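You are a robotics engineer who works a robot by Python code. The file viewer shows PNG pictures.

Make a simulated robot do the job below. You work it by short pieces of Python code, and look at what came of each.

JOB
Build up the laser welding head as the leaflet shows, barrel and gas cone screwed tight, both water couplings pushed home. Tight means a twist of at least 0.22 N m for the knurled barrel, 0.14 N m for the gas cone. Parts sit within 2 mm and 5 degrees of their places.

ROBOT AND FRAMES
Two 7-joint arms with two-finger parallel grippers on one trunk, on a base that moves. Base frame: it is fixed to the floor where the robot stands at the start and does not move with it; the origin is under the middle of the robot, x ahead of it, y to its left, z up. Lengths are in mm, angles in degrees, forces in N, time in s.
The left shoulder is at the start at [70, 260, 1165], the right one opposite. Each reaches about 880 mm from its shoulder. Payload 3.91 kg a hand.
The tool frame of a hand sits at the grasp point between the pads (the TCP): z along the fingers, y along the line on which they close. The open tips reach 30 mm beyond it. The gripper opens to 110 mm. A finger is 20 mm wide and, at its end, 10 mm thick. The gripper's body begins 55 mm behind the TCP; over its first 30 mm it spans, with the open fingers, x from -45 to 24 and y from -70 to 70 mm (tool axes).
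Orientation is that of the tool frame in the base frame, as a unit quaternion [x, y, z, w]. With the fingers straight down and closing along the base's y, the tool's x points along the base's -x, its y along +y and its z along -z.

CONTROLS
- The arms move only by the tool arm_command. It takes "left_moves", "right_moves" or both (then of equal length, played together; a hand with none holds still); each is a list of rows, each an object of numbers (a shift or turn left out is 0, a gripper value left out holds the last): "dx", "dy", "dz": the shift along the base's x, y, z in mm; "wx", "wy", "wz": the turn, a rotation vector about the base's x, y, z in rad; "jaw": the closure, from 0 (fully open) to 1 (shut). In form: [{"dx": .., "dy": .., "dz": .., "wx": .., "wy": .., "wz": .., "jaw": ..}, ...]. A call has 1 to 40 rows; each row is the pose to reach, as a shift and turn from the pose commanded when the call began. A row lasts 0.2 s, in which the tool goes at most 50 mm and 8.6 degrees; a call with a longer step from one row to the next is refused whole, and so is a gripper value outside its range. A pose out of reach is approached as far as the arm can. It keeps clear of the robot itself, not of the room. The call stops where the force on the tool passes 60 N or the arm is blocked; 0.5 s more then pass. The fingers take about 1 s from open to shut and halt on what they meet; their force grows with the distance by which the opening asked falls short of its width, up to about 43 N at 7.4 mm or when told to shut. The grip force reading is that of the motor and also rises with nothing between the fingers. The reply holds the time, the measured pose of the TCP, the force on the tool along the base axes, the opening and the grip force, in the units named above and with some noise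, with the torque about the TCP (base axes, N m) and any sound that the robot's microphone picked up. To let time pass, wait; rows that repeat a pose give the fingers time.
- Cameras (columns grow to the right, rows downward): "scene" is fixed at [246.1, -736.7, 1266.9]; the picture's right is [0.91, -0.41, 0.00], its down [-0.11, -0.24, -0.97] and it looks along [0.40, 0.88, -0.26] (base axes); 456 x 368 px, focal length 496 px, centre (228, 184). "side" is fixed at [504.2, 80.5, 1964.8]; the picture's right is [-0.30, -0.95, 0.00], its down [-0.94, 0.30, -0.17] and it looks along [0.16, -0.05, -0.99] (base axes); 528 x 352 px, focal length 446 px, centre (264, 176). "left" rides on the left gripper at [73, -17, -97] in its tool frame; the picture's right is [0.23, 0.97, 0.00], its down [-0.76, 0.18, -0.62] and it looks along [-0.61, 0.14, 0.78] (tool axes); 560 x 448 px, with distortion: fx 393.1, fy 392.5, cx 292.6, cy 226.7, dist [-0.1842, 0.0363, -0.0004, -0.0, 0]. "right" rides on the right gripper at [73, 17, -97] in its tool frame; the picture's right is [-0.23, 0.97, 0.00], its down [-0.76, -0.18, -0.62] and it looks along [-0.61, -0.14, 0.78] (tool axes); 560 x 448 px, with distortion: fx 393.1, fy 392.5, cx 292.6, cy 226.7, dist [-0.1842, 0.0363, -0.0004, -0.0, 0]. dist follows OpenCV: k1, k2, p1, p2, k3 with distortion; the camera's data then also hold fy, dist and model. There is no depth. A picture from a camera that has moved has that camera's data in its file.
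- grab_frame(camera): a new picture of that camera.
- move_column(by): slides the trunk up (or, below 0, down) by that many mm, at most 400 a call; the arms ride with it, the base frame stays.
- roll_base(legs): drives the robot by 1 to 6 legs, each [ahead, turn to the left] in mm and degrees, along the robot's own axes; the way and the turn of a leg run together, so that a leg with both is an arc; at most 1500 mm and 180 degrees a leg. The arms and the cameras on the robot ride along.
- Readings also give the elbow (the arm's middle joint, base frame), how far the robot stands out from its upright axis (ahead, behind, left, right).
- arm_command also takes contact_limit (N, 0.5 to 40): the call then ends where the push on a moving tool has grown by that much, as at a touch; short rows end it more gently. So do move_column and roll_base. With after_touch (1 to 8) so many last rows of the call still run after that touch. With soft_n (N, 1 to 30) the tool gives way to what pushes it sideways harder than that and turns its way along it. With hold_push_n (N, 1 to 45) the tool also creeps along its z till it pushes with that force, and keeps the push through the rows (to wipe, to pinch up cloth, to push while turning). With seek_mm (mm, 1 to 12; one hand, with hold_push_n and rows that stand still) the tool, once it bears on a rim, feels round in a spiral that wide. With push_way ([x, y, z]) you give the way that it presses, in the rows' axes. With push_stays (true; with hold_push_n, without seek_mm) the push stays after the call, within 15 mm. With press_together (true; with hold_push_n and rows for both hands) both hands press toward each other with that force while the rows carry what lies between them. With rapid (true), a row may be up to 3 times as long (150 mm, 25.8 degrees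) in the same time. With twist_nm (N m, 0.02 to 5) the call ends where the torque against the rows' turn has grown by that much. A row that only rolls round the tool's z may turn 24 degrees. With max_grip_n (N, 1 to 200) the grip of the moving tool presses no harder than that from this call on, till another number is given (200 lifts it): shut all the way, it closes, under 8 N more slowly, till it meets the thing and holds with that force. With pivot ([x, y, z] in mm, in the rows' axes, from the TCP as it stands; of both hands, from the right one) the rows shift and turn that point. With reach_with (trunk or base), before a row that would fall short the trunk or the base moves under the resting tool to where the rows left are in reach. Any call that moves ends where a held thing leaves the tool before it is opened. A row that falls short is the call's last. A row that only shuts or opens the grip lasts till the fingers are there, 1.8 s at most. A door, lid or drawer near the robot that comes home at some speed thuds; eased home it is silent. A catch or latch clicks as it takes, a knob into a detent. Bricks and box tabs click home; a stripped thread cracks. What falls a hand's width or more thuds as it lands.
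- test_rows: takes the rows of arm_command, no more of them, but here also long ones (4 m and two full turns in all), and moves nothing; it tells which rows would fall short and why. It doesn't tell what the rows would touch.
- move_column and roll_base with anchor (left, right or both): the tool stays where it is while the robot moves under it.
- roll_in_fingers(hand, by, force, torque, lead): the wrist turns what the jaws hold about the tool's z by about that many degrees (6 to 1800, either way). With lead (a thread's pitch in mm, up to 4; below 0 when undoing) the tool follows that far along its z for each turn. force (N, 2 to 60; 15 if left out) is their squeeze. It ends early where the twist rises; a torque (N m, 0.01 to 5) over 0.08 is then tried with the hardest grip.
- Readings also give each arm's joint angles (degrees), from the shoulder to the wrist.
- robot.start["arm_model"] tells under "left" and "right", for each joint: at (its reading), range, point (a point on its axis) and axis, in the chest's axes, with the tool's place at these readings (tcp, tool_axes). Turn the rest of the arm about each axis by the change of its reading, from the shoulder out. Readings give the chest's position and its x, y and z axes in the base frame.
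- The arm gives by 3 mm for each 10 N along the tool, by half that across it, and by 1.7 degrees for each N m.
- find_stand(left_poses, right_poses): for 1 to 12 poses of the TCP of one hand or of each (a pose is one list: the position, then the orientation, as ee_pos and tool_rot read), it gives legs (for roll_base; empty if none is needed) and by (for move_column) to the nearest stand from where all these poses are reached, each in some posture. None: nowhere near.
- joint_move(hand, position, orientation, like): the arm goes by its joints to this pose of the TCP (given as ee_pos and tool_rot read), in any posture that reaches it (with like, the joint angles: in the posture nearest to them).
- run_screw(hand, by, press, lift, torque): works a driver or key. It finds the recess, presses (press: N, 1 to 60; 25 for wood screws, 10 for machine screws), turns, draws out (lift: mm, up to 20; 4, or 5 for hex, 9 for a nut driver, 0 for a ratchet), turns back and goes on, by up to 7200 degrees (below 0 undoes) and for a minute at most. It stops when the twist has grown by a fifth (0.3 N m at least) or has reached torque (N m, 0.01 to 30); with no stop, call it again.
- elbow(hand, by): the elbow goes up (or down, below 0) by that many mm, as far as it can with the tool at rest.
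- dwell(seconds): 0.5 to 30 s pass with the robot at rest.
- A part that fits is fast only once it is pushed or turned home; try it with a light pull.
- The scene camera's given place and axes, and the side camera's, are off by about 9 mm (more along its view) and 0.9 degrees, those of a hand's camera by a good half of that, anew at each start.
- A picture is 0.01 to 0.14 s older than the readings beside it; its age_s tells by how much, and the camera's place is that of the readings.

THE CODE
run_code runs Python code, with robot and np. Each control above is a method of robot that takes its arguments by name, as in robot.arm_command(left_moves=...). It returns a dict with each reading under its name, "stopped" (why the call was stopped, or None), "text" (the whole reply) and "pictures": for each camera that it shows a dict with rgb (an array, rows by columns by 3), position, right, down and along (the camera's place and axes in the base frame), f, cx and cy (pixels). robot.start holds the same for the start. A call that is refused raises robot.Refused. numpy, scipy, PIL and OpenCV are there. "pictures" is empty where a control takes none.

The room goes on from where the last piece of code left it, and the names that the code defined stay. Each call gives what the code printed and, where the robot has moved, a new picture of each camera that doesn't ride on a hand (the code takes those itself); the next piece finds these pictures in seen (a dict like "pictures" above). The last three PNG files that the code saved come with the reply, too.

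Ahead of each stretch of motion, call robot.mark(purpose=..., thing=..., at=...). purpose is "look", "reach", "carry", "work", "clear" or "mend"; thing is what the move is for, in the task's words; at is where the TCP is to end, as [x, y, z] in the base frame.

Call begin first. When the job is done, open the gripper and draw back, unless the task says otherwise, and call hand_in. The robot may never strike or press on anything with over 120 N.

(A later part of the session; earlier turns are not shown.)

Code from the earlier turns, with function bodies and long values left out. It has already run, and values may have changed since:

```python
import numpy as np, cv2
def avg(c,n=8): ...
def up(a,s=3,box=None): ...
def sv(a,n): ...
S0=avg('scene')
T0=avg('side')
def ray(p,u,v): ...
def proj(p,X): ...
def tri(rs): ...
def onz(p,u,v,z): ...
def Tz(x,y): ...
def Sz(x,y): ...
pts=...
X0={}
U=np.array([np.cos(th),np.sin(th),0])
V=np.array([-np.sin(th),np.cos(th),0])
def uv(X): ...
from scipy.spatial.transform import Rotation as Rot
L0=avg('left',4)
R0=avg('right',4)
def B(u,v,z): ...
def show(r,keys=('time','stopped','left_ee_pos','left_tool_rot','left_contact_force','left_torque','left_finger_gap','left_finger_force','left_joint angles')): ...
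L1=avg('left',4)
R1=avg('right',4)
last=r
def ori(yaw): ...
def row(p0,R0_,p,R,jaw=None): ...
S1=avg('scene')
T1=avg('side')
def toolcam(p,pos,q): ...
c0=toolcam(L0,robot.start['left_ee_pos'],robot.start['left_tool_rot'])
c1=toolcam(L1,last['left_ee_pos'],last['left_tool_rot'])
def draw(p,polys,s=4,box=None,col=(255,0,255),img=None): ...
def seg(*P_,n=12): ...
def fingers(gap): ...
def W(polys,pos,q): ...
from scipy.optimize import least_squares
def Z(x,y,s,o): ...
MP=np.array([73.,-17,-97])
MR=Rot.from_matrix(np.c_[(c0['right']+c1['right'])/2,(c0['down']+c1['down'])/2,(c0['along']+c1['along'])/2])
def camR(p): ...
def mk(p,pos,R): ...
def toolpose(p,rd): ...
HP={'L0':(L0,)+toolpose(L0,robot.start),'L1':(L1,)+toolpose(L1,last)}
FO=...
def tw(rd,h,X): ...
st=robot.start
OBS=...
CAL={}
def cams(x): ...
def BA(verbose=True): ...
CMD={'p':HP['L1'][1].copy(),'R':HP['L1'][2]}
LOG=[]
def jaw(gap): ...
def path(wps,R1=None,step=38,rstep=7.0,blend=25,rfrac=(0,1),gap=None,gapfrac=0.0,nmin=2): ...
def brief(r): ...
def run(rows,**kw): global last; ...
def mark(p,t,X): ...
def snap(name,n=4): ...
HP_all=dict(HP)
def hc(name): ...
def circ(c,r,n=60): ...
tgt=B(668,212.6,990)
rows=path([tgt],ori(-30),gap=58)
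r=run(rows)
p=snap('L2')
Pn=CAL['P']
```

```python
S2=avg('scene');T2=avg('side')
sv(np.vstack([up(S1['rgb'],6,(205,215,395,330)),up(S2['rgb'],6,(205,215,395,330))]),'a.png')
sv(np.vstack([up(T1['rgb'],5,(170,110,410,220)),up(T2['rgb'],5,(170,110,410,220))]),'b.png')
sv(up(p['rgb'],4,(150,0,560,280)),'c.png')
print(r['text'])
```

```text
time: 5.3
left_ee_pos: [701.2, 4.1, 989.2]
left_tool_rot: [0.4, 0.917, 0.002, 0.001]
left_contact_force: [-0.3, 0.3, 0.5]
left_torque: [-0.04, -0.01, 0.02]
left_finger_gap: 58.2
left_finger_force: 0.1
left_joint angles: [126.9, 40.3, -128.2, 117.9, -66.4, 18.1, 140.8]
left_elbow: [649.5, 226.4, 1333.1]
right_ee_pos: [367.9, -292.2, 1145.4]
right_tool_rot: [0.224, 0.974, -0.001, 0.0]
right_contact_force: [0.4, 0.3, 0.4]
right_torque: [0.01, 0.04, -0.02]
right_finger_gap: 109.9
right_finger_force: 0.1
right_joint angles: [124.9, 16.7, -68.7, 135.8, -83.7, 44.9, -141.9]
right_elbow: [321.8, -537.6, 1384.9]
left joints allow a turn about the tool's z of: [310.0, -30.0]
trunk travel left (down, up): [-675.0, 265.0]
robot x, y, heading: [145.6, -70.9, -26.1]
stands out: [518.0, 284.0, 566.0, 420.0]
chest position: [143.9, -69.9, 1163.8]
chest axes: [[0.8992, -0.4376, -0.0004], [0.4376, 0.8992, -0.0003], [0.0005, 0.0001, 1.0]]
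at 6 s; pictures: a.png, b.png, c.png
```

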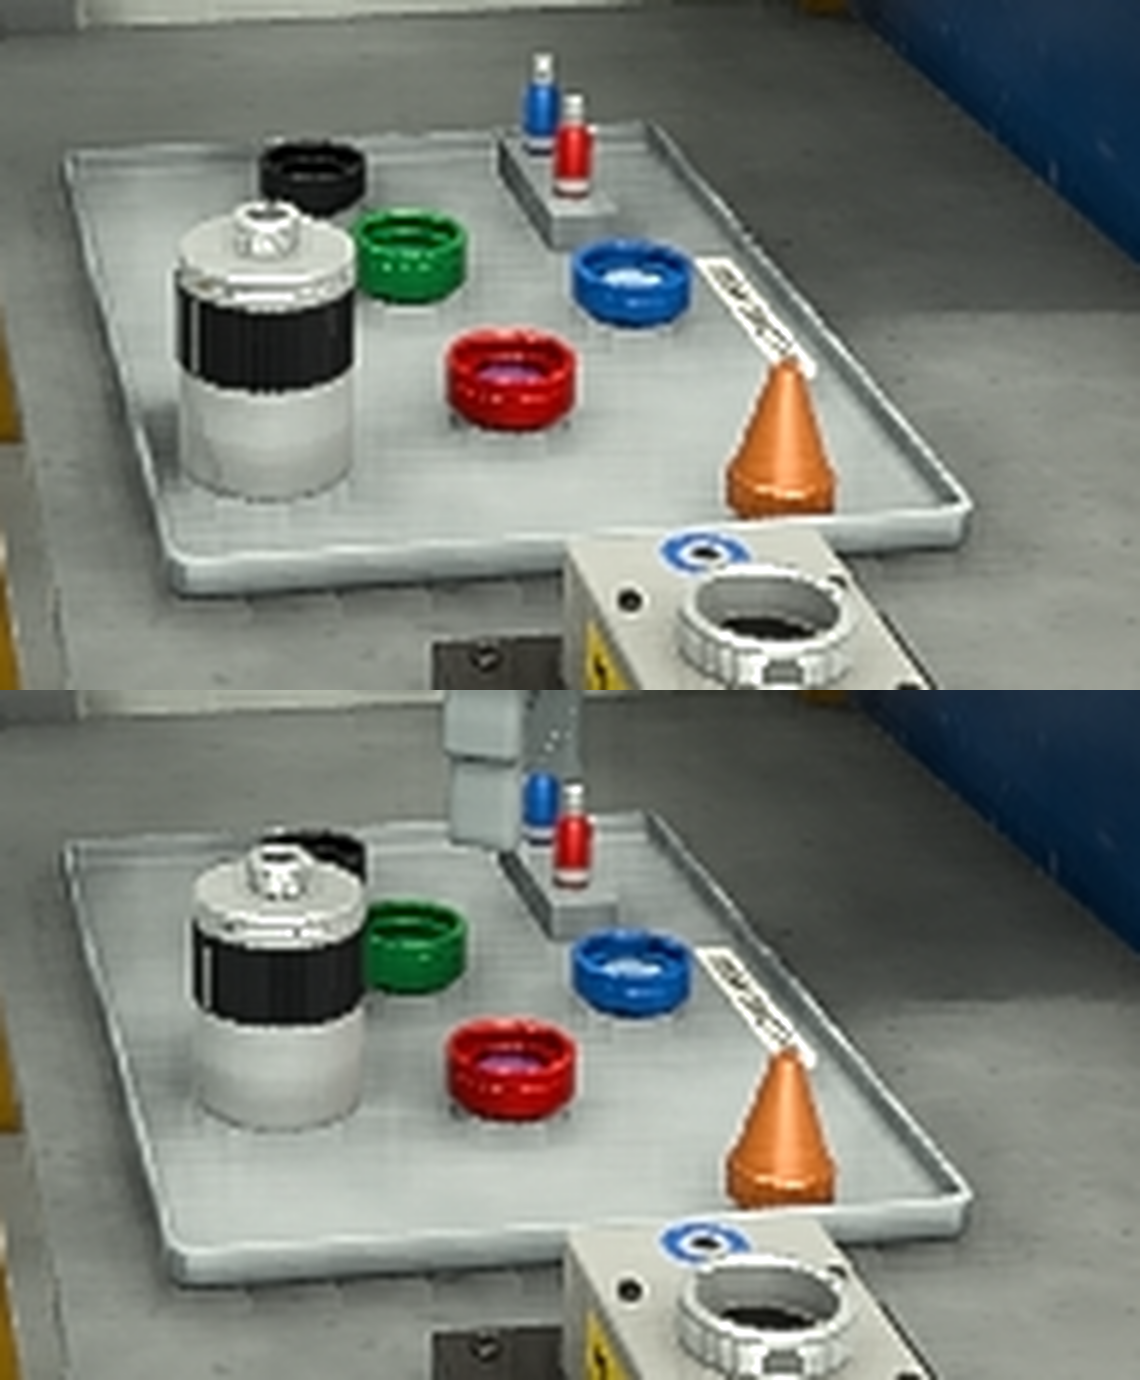

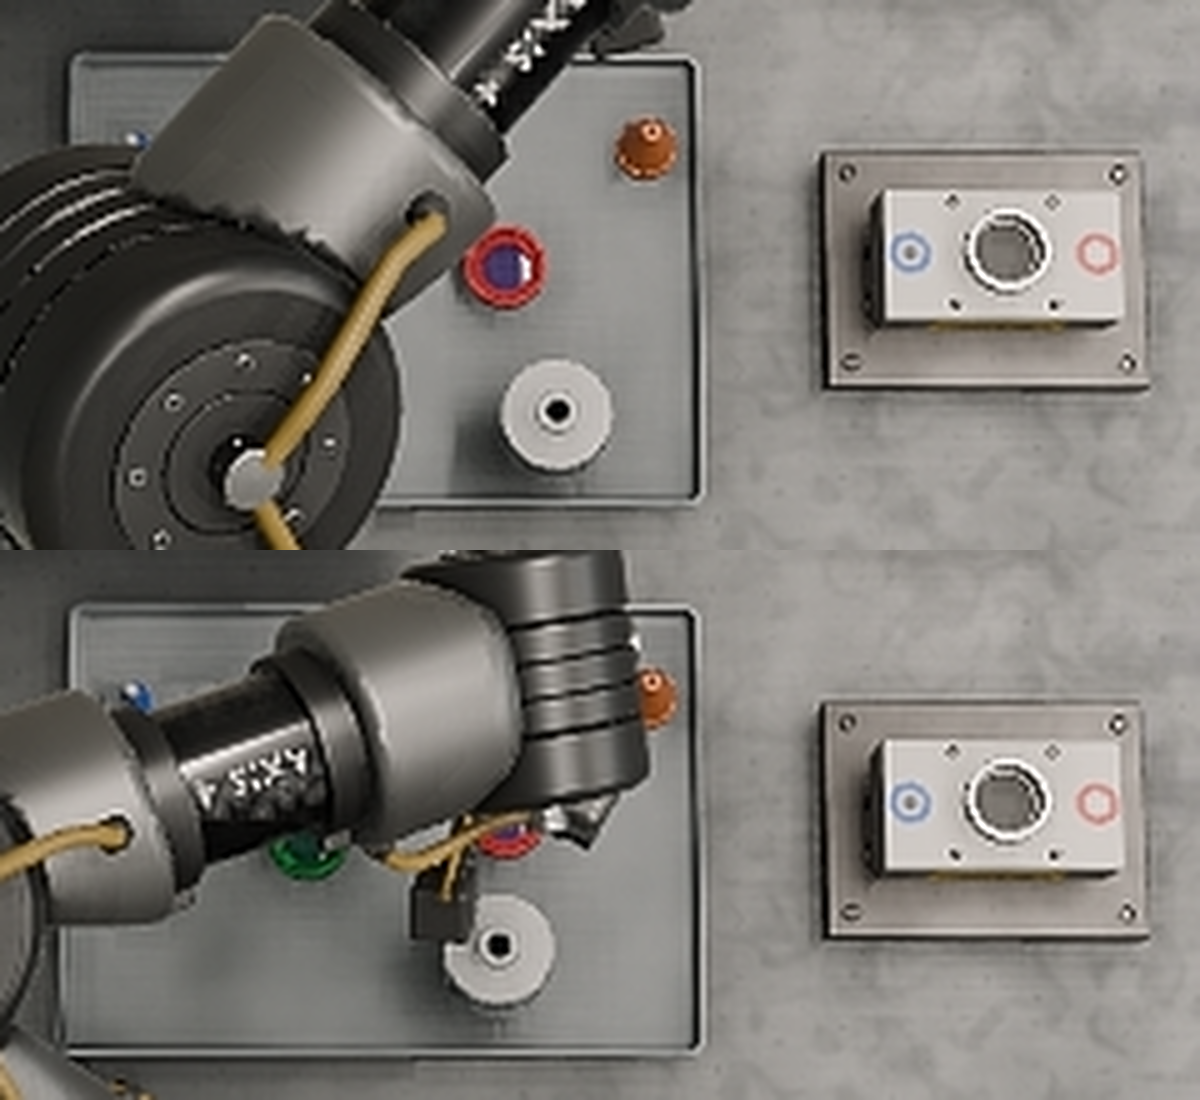

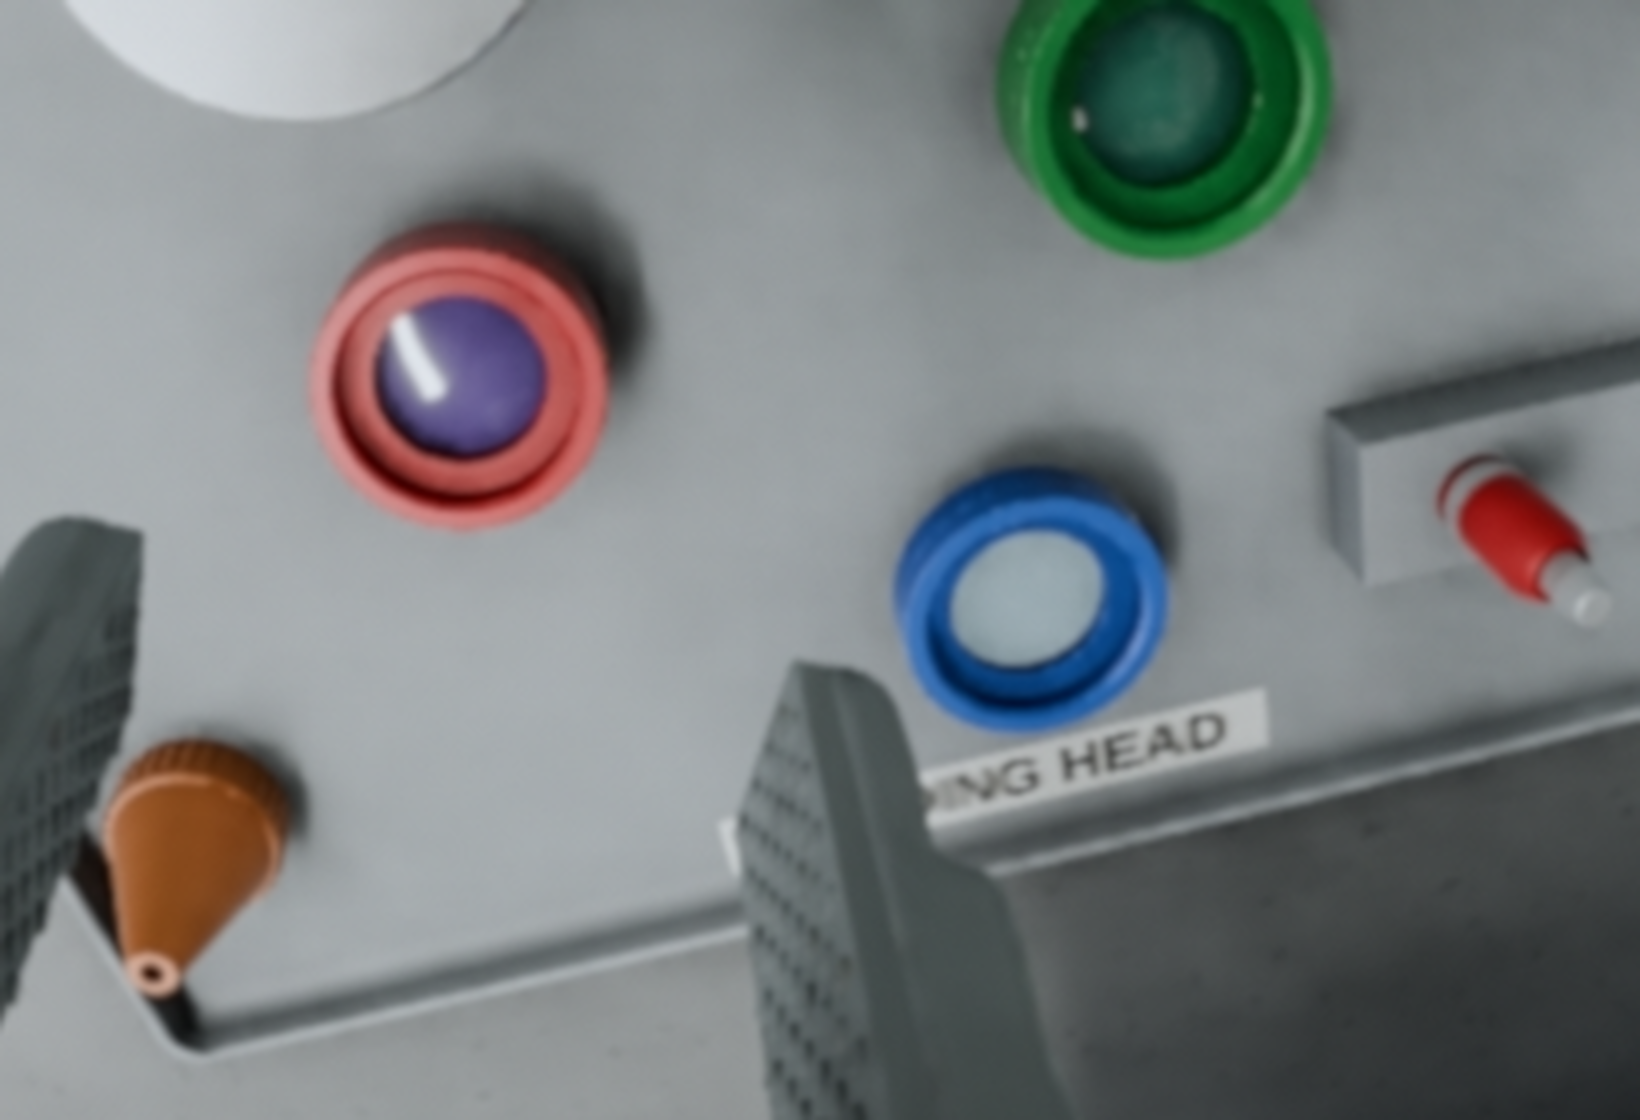

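```python
R2=avg('right',1)
for q in (R0,R1,R2): print(q['position'],q['along'],q['right'])
from scipy.ndimage import map_coordinates, gaussian_filter
def edgefit(cam,c,r,arc=(0,360),chan=None,w=2.0,n=72,sign=0):
    """edge pixels near projected circle (world circle centre c radius r); search +-w mm radially"""
    im=cam['rgb'].astype(float); out=[]
    for a in np.radians(np.linspace(arc[0],arc[1],n,endpoint=False)):
        d=np.cos(a)*U+np.sin(a)*V; t=np.linspace(-w,w,41)
        q=proj(cam,np.array(c)+np.outer(r+t,d))
        if q.min()<1 or q[:,0].max()>im.shape[1]-2 or q[:,1].max()>im.shape[0]-2: continue
        pr=np.stack([map_coordinates(im[...,k],[q[:,1],q[:,0]],order=3,prefilter=False) for k in range(3)],1)
        g=np.gradient(pr,axis=0); g=np.linalg.norm(g,axis=1) if chan is None else (g@np.array(chan))
        i=np.argmax(g)
        if 0<i<40:
            dd=(g[i-1]-g[i+1])/(2*(g[i-1]-2*g[i]+g[i+1])+1e-9); out.append(q[i]+dd*(q[i+1]-q[i-1])/2)
    return np.array(out)
def fitcirc(cam,E,z,r=None):
    Pw=np.array([onz(cam,u,v,z) for u,v in E])[:,:2]
    c=Pw.mean(0)
    if r is None:
        A=np.c_[2*Pw,np.ones(len(Pw))]; s0=np.linalg.lstsq(A,(Pw**2).sum(1),rcond=None)[0]; x0=[s0[0],s0[1],np.sqrt(s0[2]+s0[0]**2+s0[1]**2)]
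        s=least_squares(lambda x:np.linalg.norm(Pw-x[:2],axis=1)-x[2],x0,loss='soft_l1',f_scale=.2); return np.r_[s.x[:2],z],s.x[2],np.std(s.fun)
    A=np.c_[2*Pw,np.ones(len(Pw))]; s0=np.linalg.lstsq(A,(Pw**2).sum(1),rcond=None)[0]
    s=least_squares(lambda x:np.linalg.norm(Pw-x,axis=1)-r,s0[:2],loss='soft_l1',f_scale=.2); return np.r_[s.x,z],r,np.std(s.fun)
C2=hc('L2')
for k,ch,arc in (('red',(-1,1,0),(-115,75)),('blue',(1,0,-1),(-60,120)),('green',(1,-1,0),(-45,120))):
    E=edgefit(C2,Pn[k],20,arc,ch,3); c,rr,sd=fitcirc(C2,E,880); print(k,uv(c).round(2),rr.round(2),sd.round(2),proj(C2,c).round(2))
    if k!='green': OBS.append(('L2',k,proj(C2,c)[0],.5))
for k,q in {'conetip':(152,973),'ccred':(1594,606),'tray2':(188,1052)}.items(): OBS.append(('L2',k,Z(*q,4,(150,0)),.5 if k!='tray2' else 2))
OBS+=[('tool',np.array([10,-29.1,30.]),Z(143,533,4,(150,0)),1),('tool',np.array([10,29.1,30.]),Z(797,660,4,(150,0)),1),('tool',np.array([-10,29.1,30.]),Z(737,826,4,(150,0)),1),('tool',np.array([-10,-29.1,30.]),Z(133,700,4,(150,0)),1.5)]
HP['L2']=HP_all['L2']
BA()
sv(draw(dict(CAL['C']['tool'],rgb=p['rgb']),fingers(58.2),4,(120,100,420,350)),'a.png')
```

```text
[ 226.2  -86.5 1240.9] [ 0.6081 -0.1397 -0.7814] [2.240e-01 9.746e-01 2.000e-04]
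[ 307.6 -246.1 1241.2] [ 0.4861 -0.3926 -0.7808] [6.287e-01 7.776e-01 5.000e-04]
[ 309.9 -245.9 1242.3] [ 0.4836 -0.3941 -0.7816] [ 0.6299  0.7767 -0.0019]
red [668.41 210.37 880.  ] 20.09 0.06 [[263.98  97.96]]
blue [725.67 281.33 880.  ] 19.81 0.07 [[409.11 154.51]]
green [656.56 310.09 880.  ] 20.03 0.05 [[444.91  25.9 ]]
scene [ 5.09  9.37  3.02  0.66 -0.38  0.44] side [-0.6  -0.23  0.89 -0.23 -0.01 -0.29] 
hand [ 1.17 11.58  2.15 -0.07 -0.39  0.3 ] [0.5  0.59 0.45 0.18 0.2  0.12]
barreltop [587.9 187.7 941.5] [1.1 1.4 1.2]
black [638.1 392.6 878.6] [1.3 1.4 1.6]
blue [725.8 281.  879.4] [1.  0.7 1.3]
blueport [668.3  17.8 916.8] [1.2 1.4 1.3]
bodycorner [637.2 -82.6 915.2] [1.3 1.6 1.4]
bodycorner2 [699.  -84.8 916.1] [1.4 1.6 1.4]
cblue [723.  393.6 912.7] [1.2 1.3 1.5]
ccred [723.1 349.9 912.9] [1.1 0.9 1.2]
collar [667.9 -26.9 927. ] [1.3 1.5 1.3]
conetip [730.6 140.3 906.5] [0.7 0.8 0.9]
green [655.5 309.  883.4] [1.3 1.4 1.6]
plate [609.1  53.  876.5] [1.8 2.3 2.2]
red [667.7 210.5 881.7] [0.7 0.6 1.2]
redport [668.4 -71.9 916.4] [1.3 1.6 1.4]
tray1 [550.7 114.4 871.1] [1.8 2.4 2.3]
tray2 [776.8 116.5 871.4] [1.2 1.2 1.7]
tray3 [550.8 429.  871.3] [1.7 1.6 2.6]
tray4 [775.7 430.6 872. ] [1.8 1.7 2.3]
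res tool [-10.  55.  30.] [0.3 2.2]
res tool [-10.  -29.1  30. ] [0.5 4.8]
at 6 s; pictures: a.png
```

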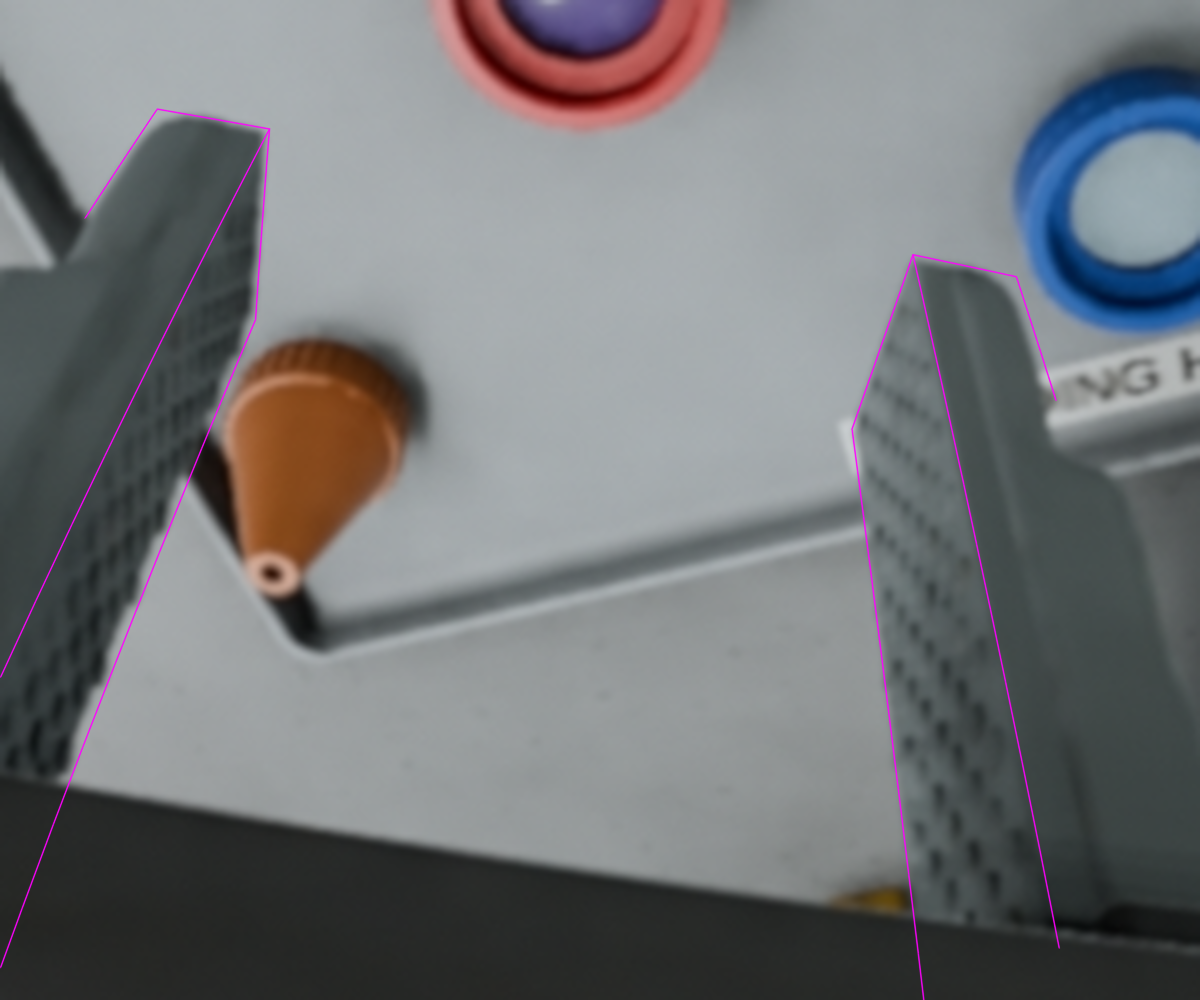

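```python
OBS=[o for o in OBS if not(o[0]=='tool' and o[1][0]==-10 and o[1][1]==-29.1)]
OBS+=[('L2','lab1',Z(1265,689,4,(150,0)),.7),('L2','lab2',Z(1268,744,4,(150,0)),.7),('L2','lab3',Z(720,823,4,(150,0)),.7),
('L1','lab1',Z(887,176,4,(190,0)),.7),('L1','lab2',Z(880,222,4,(190,0)),.7),('L1','lab3',Z(516,138,4,(190,0)),.7),
('side','lab1',Tz(290,95),.7),('side','lab2',Tz(290,70),.7),('side','lab3',Tz(480,95),.7),('scene','lab1',Sz(695,289),.7),('scene','lab2',Sz(730,287),.7)]
BA(); Pn=CAL['P']
SC=lambda p: dict(CAL['C']['scene'],rgb=p['rgb']); TC=lambda p: dict(CAL['C']['side'],rgb=p['rgb'])
c=Pn['red'].copy()
im1=draw(SC(S2),[circ([c[0],c[1],z],r_) for z,r_ in((881,20),(867,20))],14,(260,255,330,300))
sv(np.vstack([im1,up(S2['rgb'],14,(260,255,330,300))]),'a.png')
im2=draw(hc('L2'),[circ([*Pn['blue'][:2],z],r_) for z,r_ in((880,20),(880,16),(866,20))],8,(360,105,460,195))
sv(im2,'b.png')
```

```text
scene [ 5.1   9.43  2.95  0.66 -0.38  0.44] side [-0.44 -0.19  0.57 -0.24 -0.   -0.28] 
hand [ 1.33 11.57  2.23 -0.1  -0.42  0.33] [0.48 0.57 0.45 0.18 0.19 0.12]
barreltop [587.8 187.7 941.5] [1.1 1.4 1.2]
black [638.1 392.5 878.7] [1.3 1.3 1.5]
blue [725.8 281.  879.3] [1.  0.6 1.3]
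blueport [668.2  17.8 916.8] [1.2 1.4 1.3]
bodycorner [637.2 -82.6 915.1] [1.3 1.6 1.4]
bodycorner2 [699.  -84.7 916.1] [1.4 1.5 1.4]
cblue [723.  393.5 912.7] [1.2 1.2 1.4]
ccred [723.1 349.9 912.9] [1.1 0.9 1.2]
collar [667.9 -26.8 927. ] [1.2 1.5 1.3]
conetip [730.5 140.3 906.5] [0.7 0.8 0.9]
green [655.5 309.  883.4] [1.3 1.4 1.5]
lab1 [760.1 320.6 862.4] [1.2 0.9 1.5]
lab2 [772.4 321.2 861.6] [1.3 0.9 1.5]
lab3 [760.4 224.8 862.4] [1.2 0.8 1.9]
plate [609.   53.  876.5] [1.8 2.3 2.2]
red [667.7 210.5 881.7] [0.6 0.6 1.2]
redport [668.4 -71.9 916.4] [1.3 1.5 1.4]
tray1 [550.7 114.4 871.1] [1.8 2.4 2.3]
tray2 [776.8 116.4 871.4] [1.2 1.2 1.7]
tray3 [550.9 429.  871.4] [1.7 1.6 2.5]
tray4 [775.9 430.4 872. ] [1.8 1.7 2.3]
res tool [-10.  55.  30.] [0.4 2.3]
at 6 s; pictures: a.png, b.png
```

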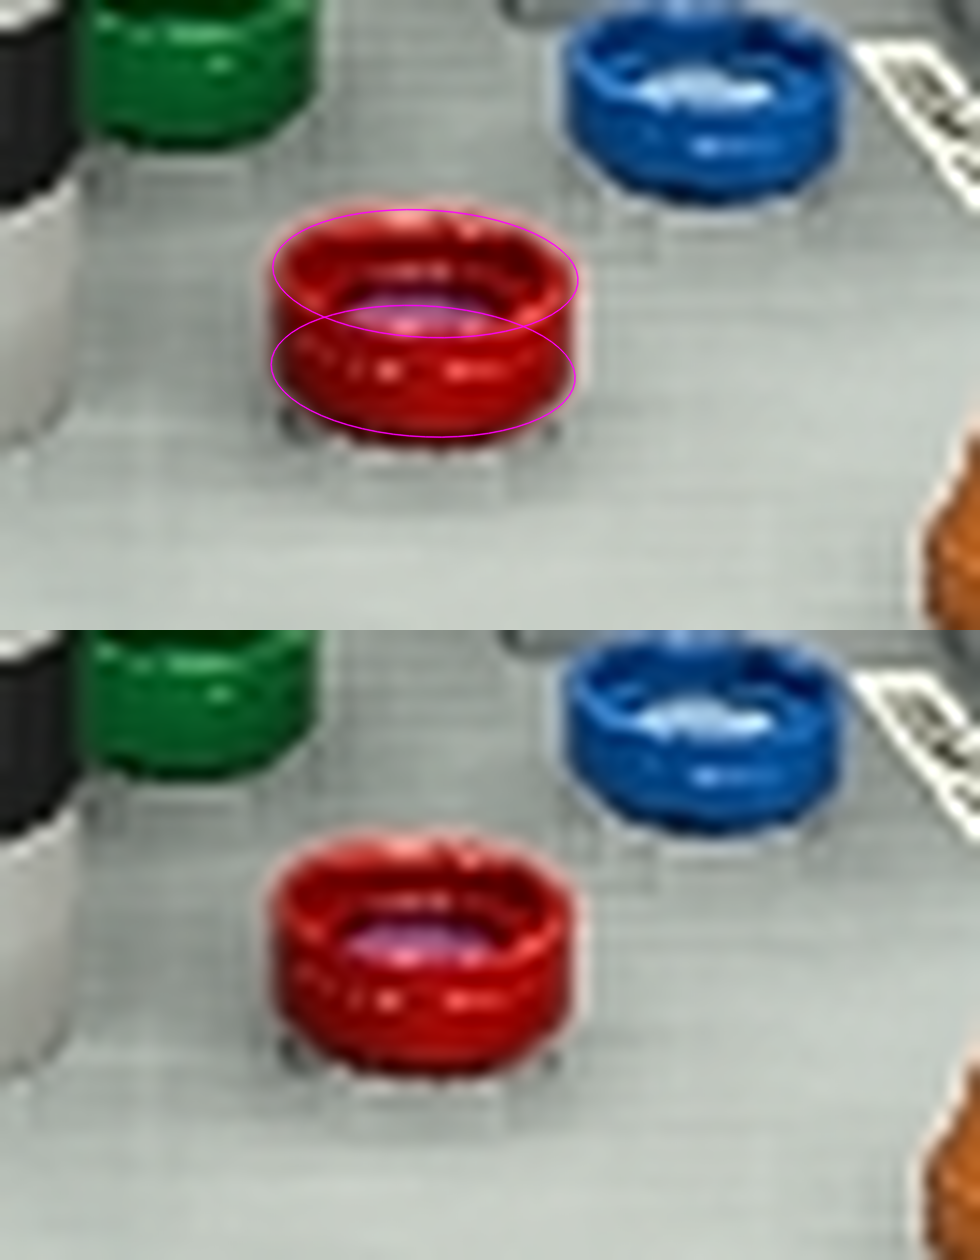

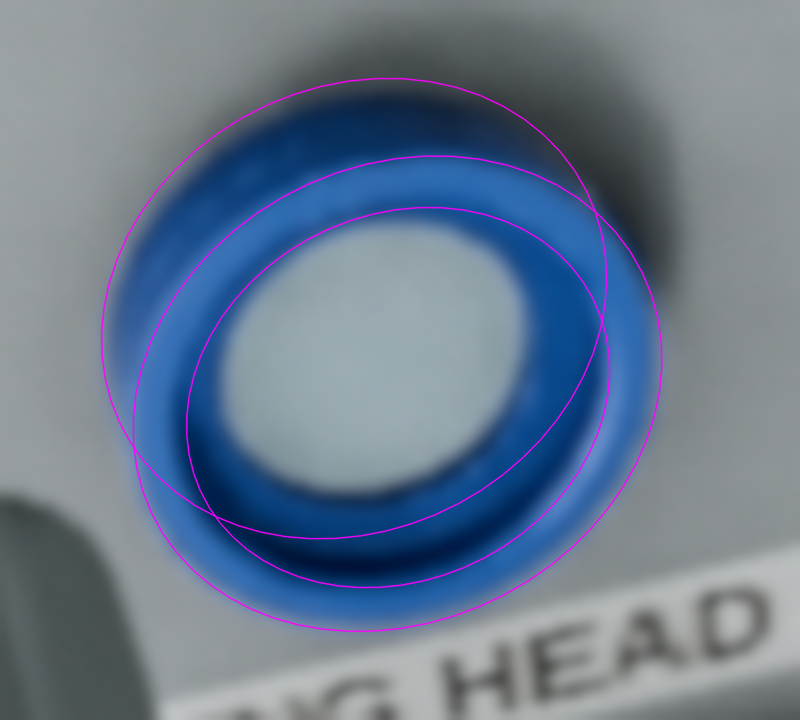

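```python
def actual(name):
    C=hc(name); t=CAL['C']['tool']; R=camR(C)*camR(t).inv(); return C['position']-R.apply(t['position']),R
a,Ra=actual('L2'); print(uv(a),uv(CMD['p']),(Ra*CMD['R'].inv()).as_rotvec(degrees=True))
off=(a-CMD['p'])*0.7; CMD['p']=CMD['p']+off   # best estimate of where the commanded pose really is
tgt=B(667.7,210.5,899.8)
mark('reach','red lens ring',tgt)
r=run(path([tgt],ori(-30),step=30))
p=snap('L3',3); S3=avg('scene',4)
C=hc('L3'); c=Pn['red']
sv(draw(C,[circ([c[0],c[1],882],20),circ([c[0],c[1],868],20)],4,(130,70,430,330)),'a.png')
sv(draw(SC(S3),W(fingers(58),CMD['p'],CMD['R'].as_quat()),10,(240,215,350,305)),'b.png')
E=edgefit(C,[c[0],c[1],882],20,(-80,20),(-1,1,0),2.5); print(fitcirc(C,E,882,20))
```

```text
[668.22111965 214.85114949 989.47662071] [668.  212.6 990. ] [ 0.15321435 -0.26377331  0.32558585]
t 6.8 stop None uvz [669.3 208.8 897.5] cmd [667.7 210.5 899.8] rpy [  0.1   0.  -29.7] F(uvz) [ 0.3 -0.3 -0.3] T [0.0, 0.03, 0.01] gap 58.2 0.1 J [111.2, 41.3, -123.9, 116.3, -65.9, 5.6, 140.3]
   >> left joints allow a turn about the tool's z of: [310.0, -30.0]
L3 pose [669.1 209.7 898.1] cam-derived [668.9 210.6 898.8]
(array([6.9929131e+02, 7.9454905e-01, 8.8200000e+02]), 20, np.float64(0.08359974247774542))
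at 7 s; pictures: scene, side, a.png, b.png
```

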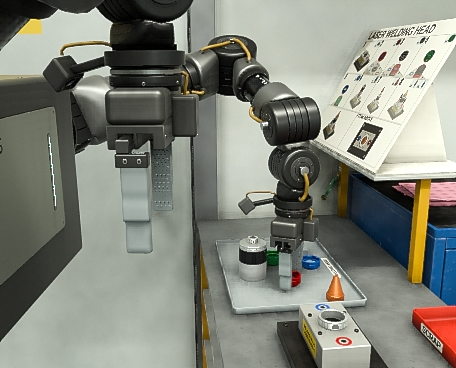

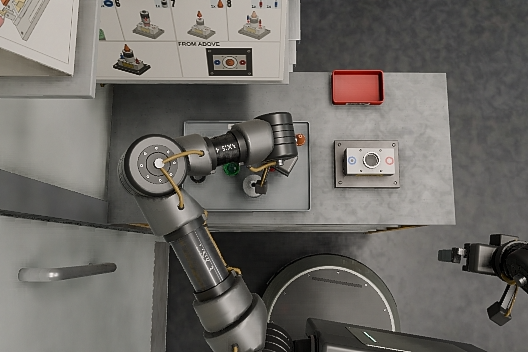

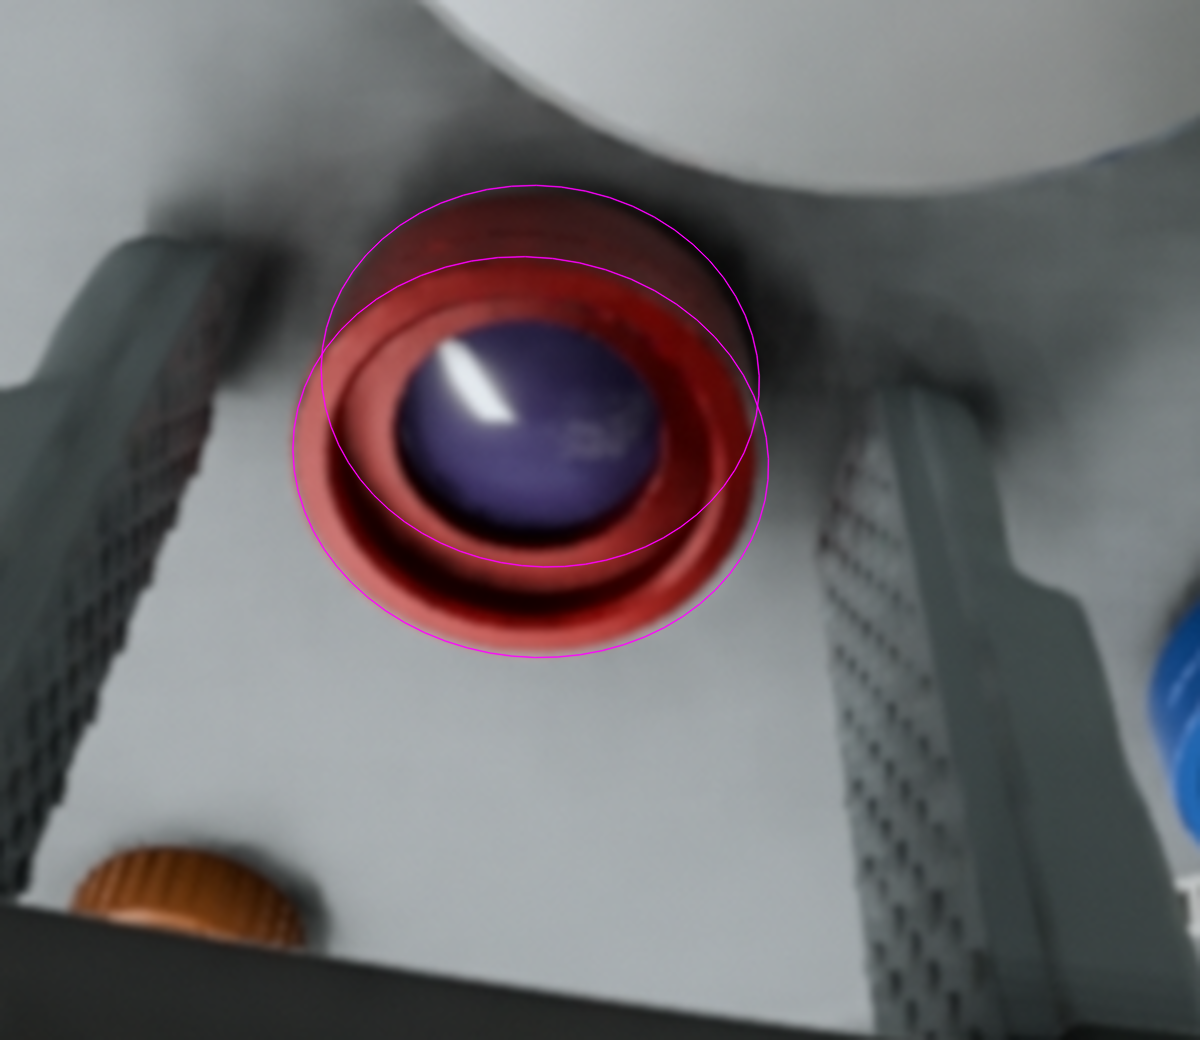

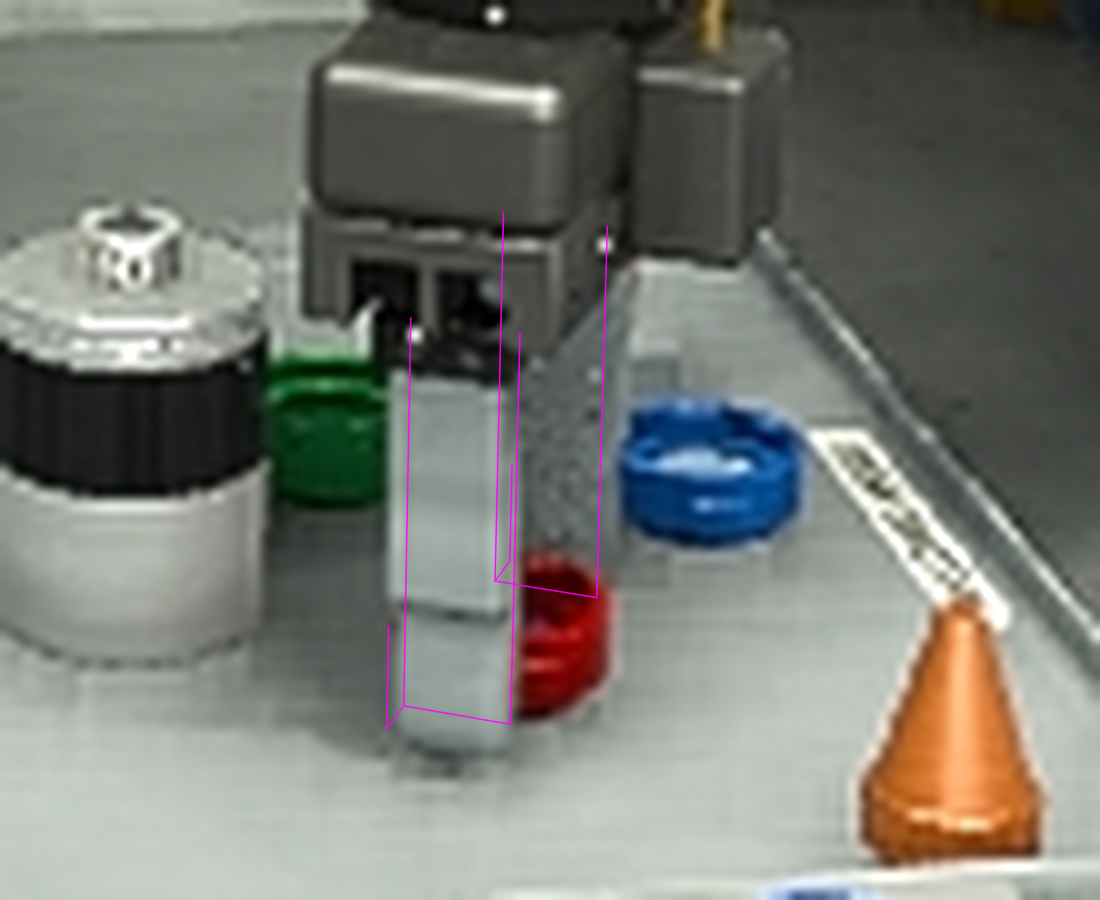

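```python
FLIP=ori(0)
def tcam(p):
    "camera in a pseudo world whose origin is the TCP and whose axes are the bench's with the tool at yaw 0 (u=-x_tool, v=y_tool, z up)"
    t=CAL['C']['tool']; return mk(p,FLIP.apply(t['position']),FLIP*camR(t))
def fit3(cam,sets,x0):
    "sets: list of (pixels, radius, dz); returns centre"
    def f(x): return np.concatenate([np.linalg.norm(np.array([onz(cam,u,v,x[2]+dz) for u,v in E])[:,:2]-x[:2],axis=1)-r_ for E,r_,dz in sets])
    s=least_squares(f,x0,loss='soft_l1',f_scale=.2); return s.x,np.std(s.fun)
Ct=tcam(p)
E=edgefit(Ct,B(-1,0.5,-17),19.8,(-88,88),(-1,1,0),2)
for z in(-15,-16,-17,-18,-19,-20): c,rr,sd=fitcirc(Ct,E,z); print(z,uv(c).round(2),rr.round(2),sd.round(3))
C2=hc('L2'); E2=edgefit(C2,[*Pn['red'][:2],882],20,(-120,60),(-1,1,0),2)
for z in(880,882): c,rr,sd=fitcirc(C2,E2,z); print(z,uv(c).round(2),rr.round(2),sd.round(3))
```

```text
-15 [ -2.23  -0.7  -15.  ] 19.15 0.036
-16 [ -1.58  -0.66 -16.  ] 19.33 0.036
-17 [ -0.92  -0.62 -17.  ] 19.5 0.036
-18 [ -0.26  -0.57 -18.  ] 19.68 0.036
-19 [  0.39  -0.53 -19.  ] 19.85 0.037
-20 [  1.05  -0.49 -20.  ] 20.03 0.037
880 [668.25 210.15 880.  ] 20.05 0.064
882 [667.59 210.51 882.  ] 19.85 0.063
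at 7 s; pictures: none, as the robot has not moved
```

```python
mark('reach','red lens ring',B(668,210,899.5))
r=run([dict(dz=1.5,dx=-0.5,dy=0.2,jaw=jaw(46)),dict(dz=1.5,dx=-0.5,dy=0.2,jaw=1.0),dict(dz=1.5,dx=-0.5,dy=0.2,jaw=1.0),dict(dz=1.5,dx=-0.5,dy=0.2,jaw=1.0)],max_grip_n=20)
p=snap('L4',2)
sv(up(p['rgb'],4,(130,70,430,330)),'a.png')
```

```text
t 8.6 stop None uvz [667.4 210.2 901.9] cmd [667.2 210.5 901.3] rpy [  0.2   0.  -30.1] F(uvz) [-1.1  0.4  0.9] T [0.01, -0.01, -0.07] gap 39.1 20.7 J [111.5, 41.4, -123.7, 116.4, -66.1, 5.9, 140.1]
   >> left joints allow a turn about the tool's z of: [310.0, -30.0]
L4 pose [667.7 209.9 901.9] cam-derived [668.  209.6 901.9]
at 9 s; pictures: scene, side, a.png
```

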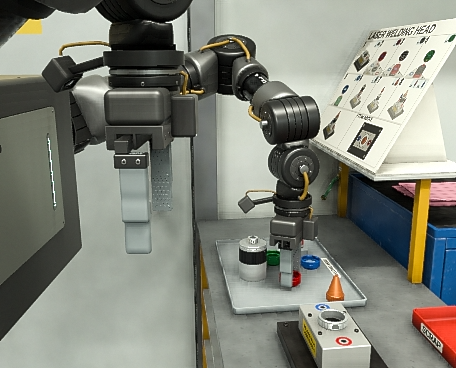

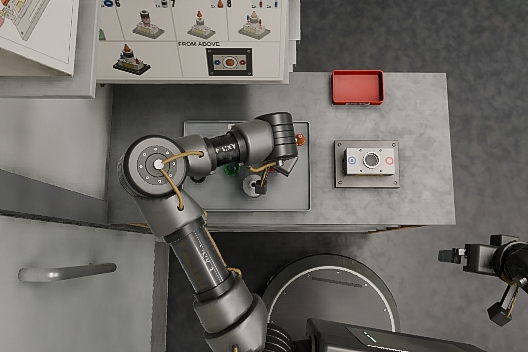

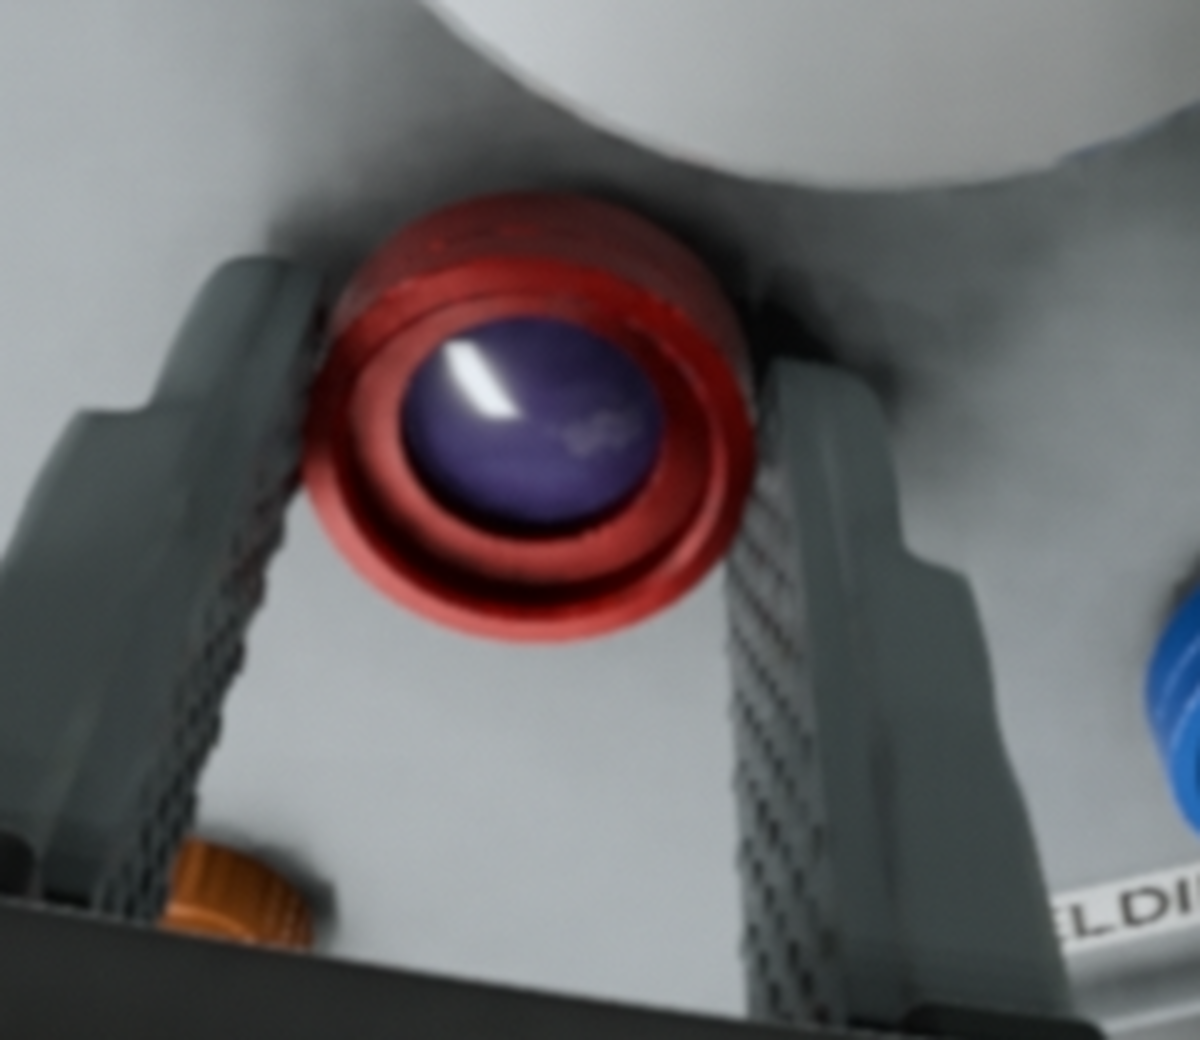

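```python
mark('carry','red lens ring',B(668,-27,961))
r=run(path([B(667.2,210.5,985),B(668,-27,1005),B(668,-27,985)],ori(-30),blend=45))
p=snap('L5',4); S5=avg('scene',4)
C=hc('L5')
sv(draw(C,[circ(Pn['collar'],20),circ(Pn['blueport'],10),circ(Pn['redport'],10)],3,(60,0,500,330)),'a.png')
sv(up(S5['rgb'],9,(275,225,395,368)),'b.png')
```

```text
t 11.4 stop None uvz [667.9 -29.5 985.6] cmd [668. -27. 985.] rpy [  0.2   0.  -30.1] F(uvz) [ 0.3 -0.1 -0.4] T [0.01, 0.03, -0.01] gap 39.1 20.9 J [115.0, 8.4, -111.3, 99.4, -68.9, 21.5, 158.9]
   >> left joints allow a turn about the tool's z of: [340.0, -10.0]
L5 pose [668.  -29.1 985.4] cam-derived [668.1 -28.7 985.2]
at 11 s; pictures: scene, side, a.png, b.png
```

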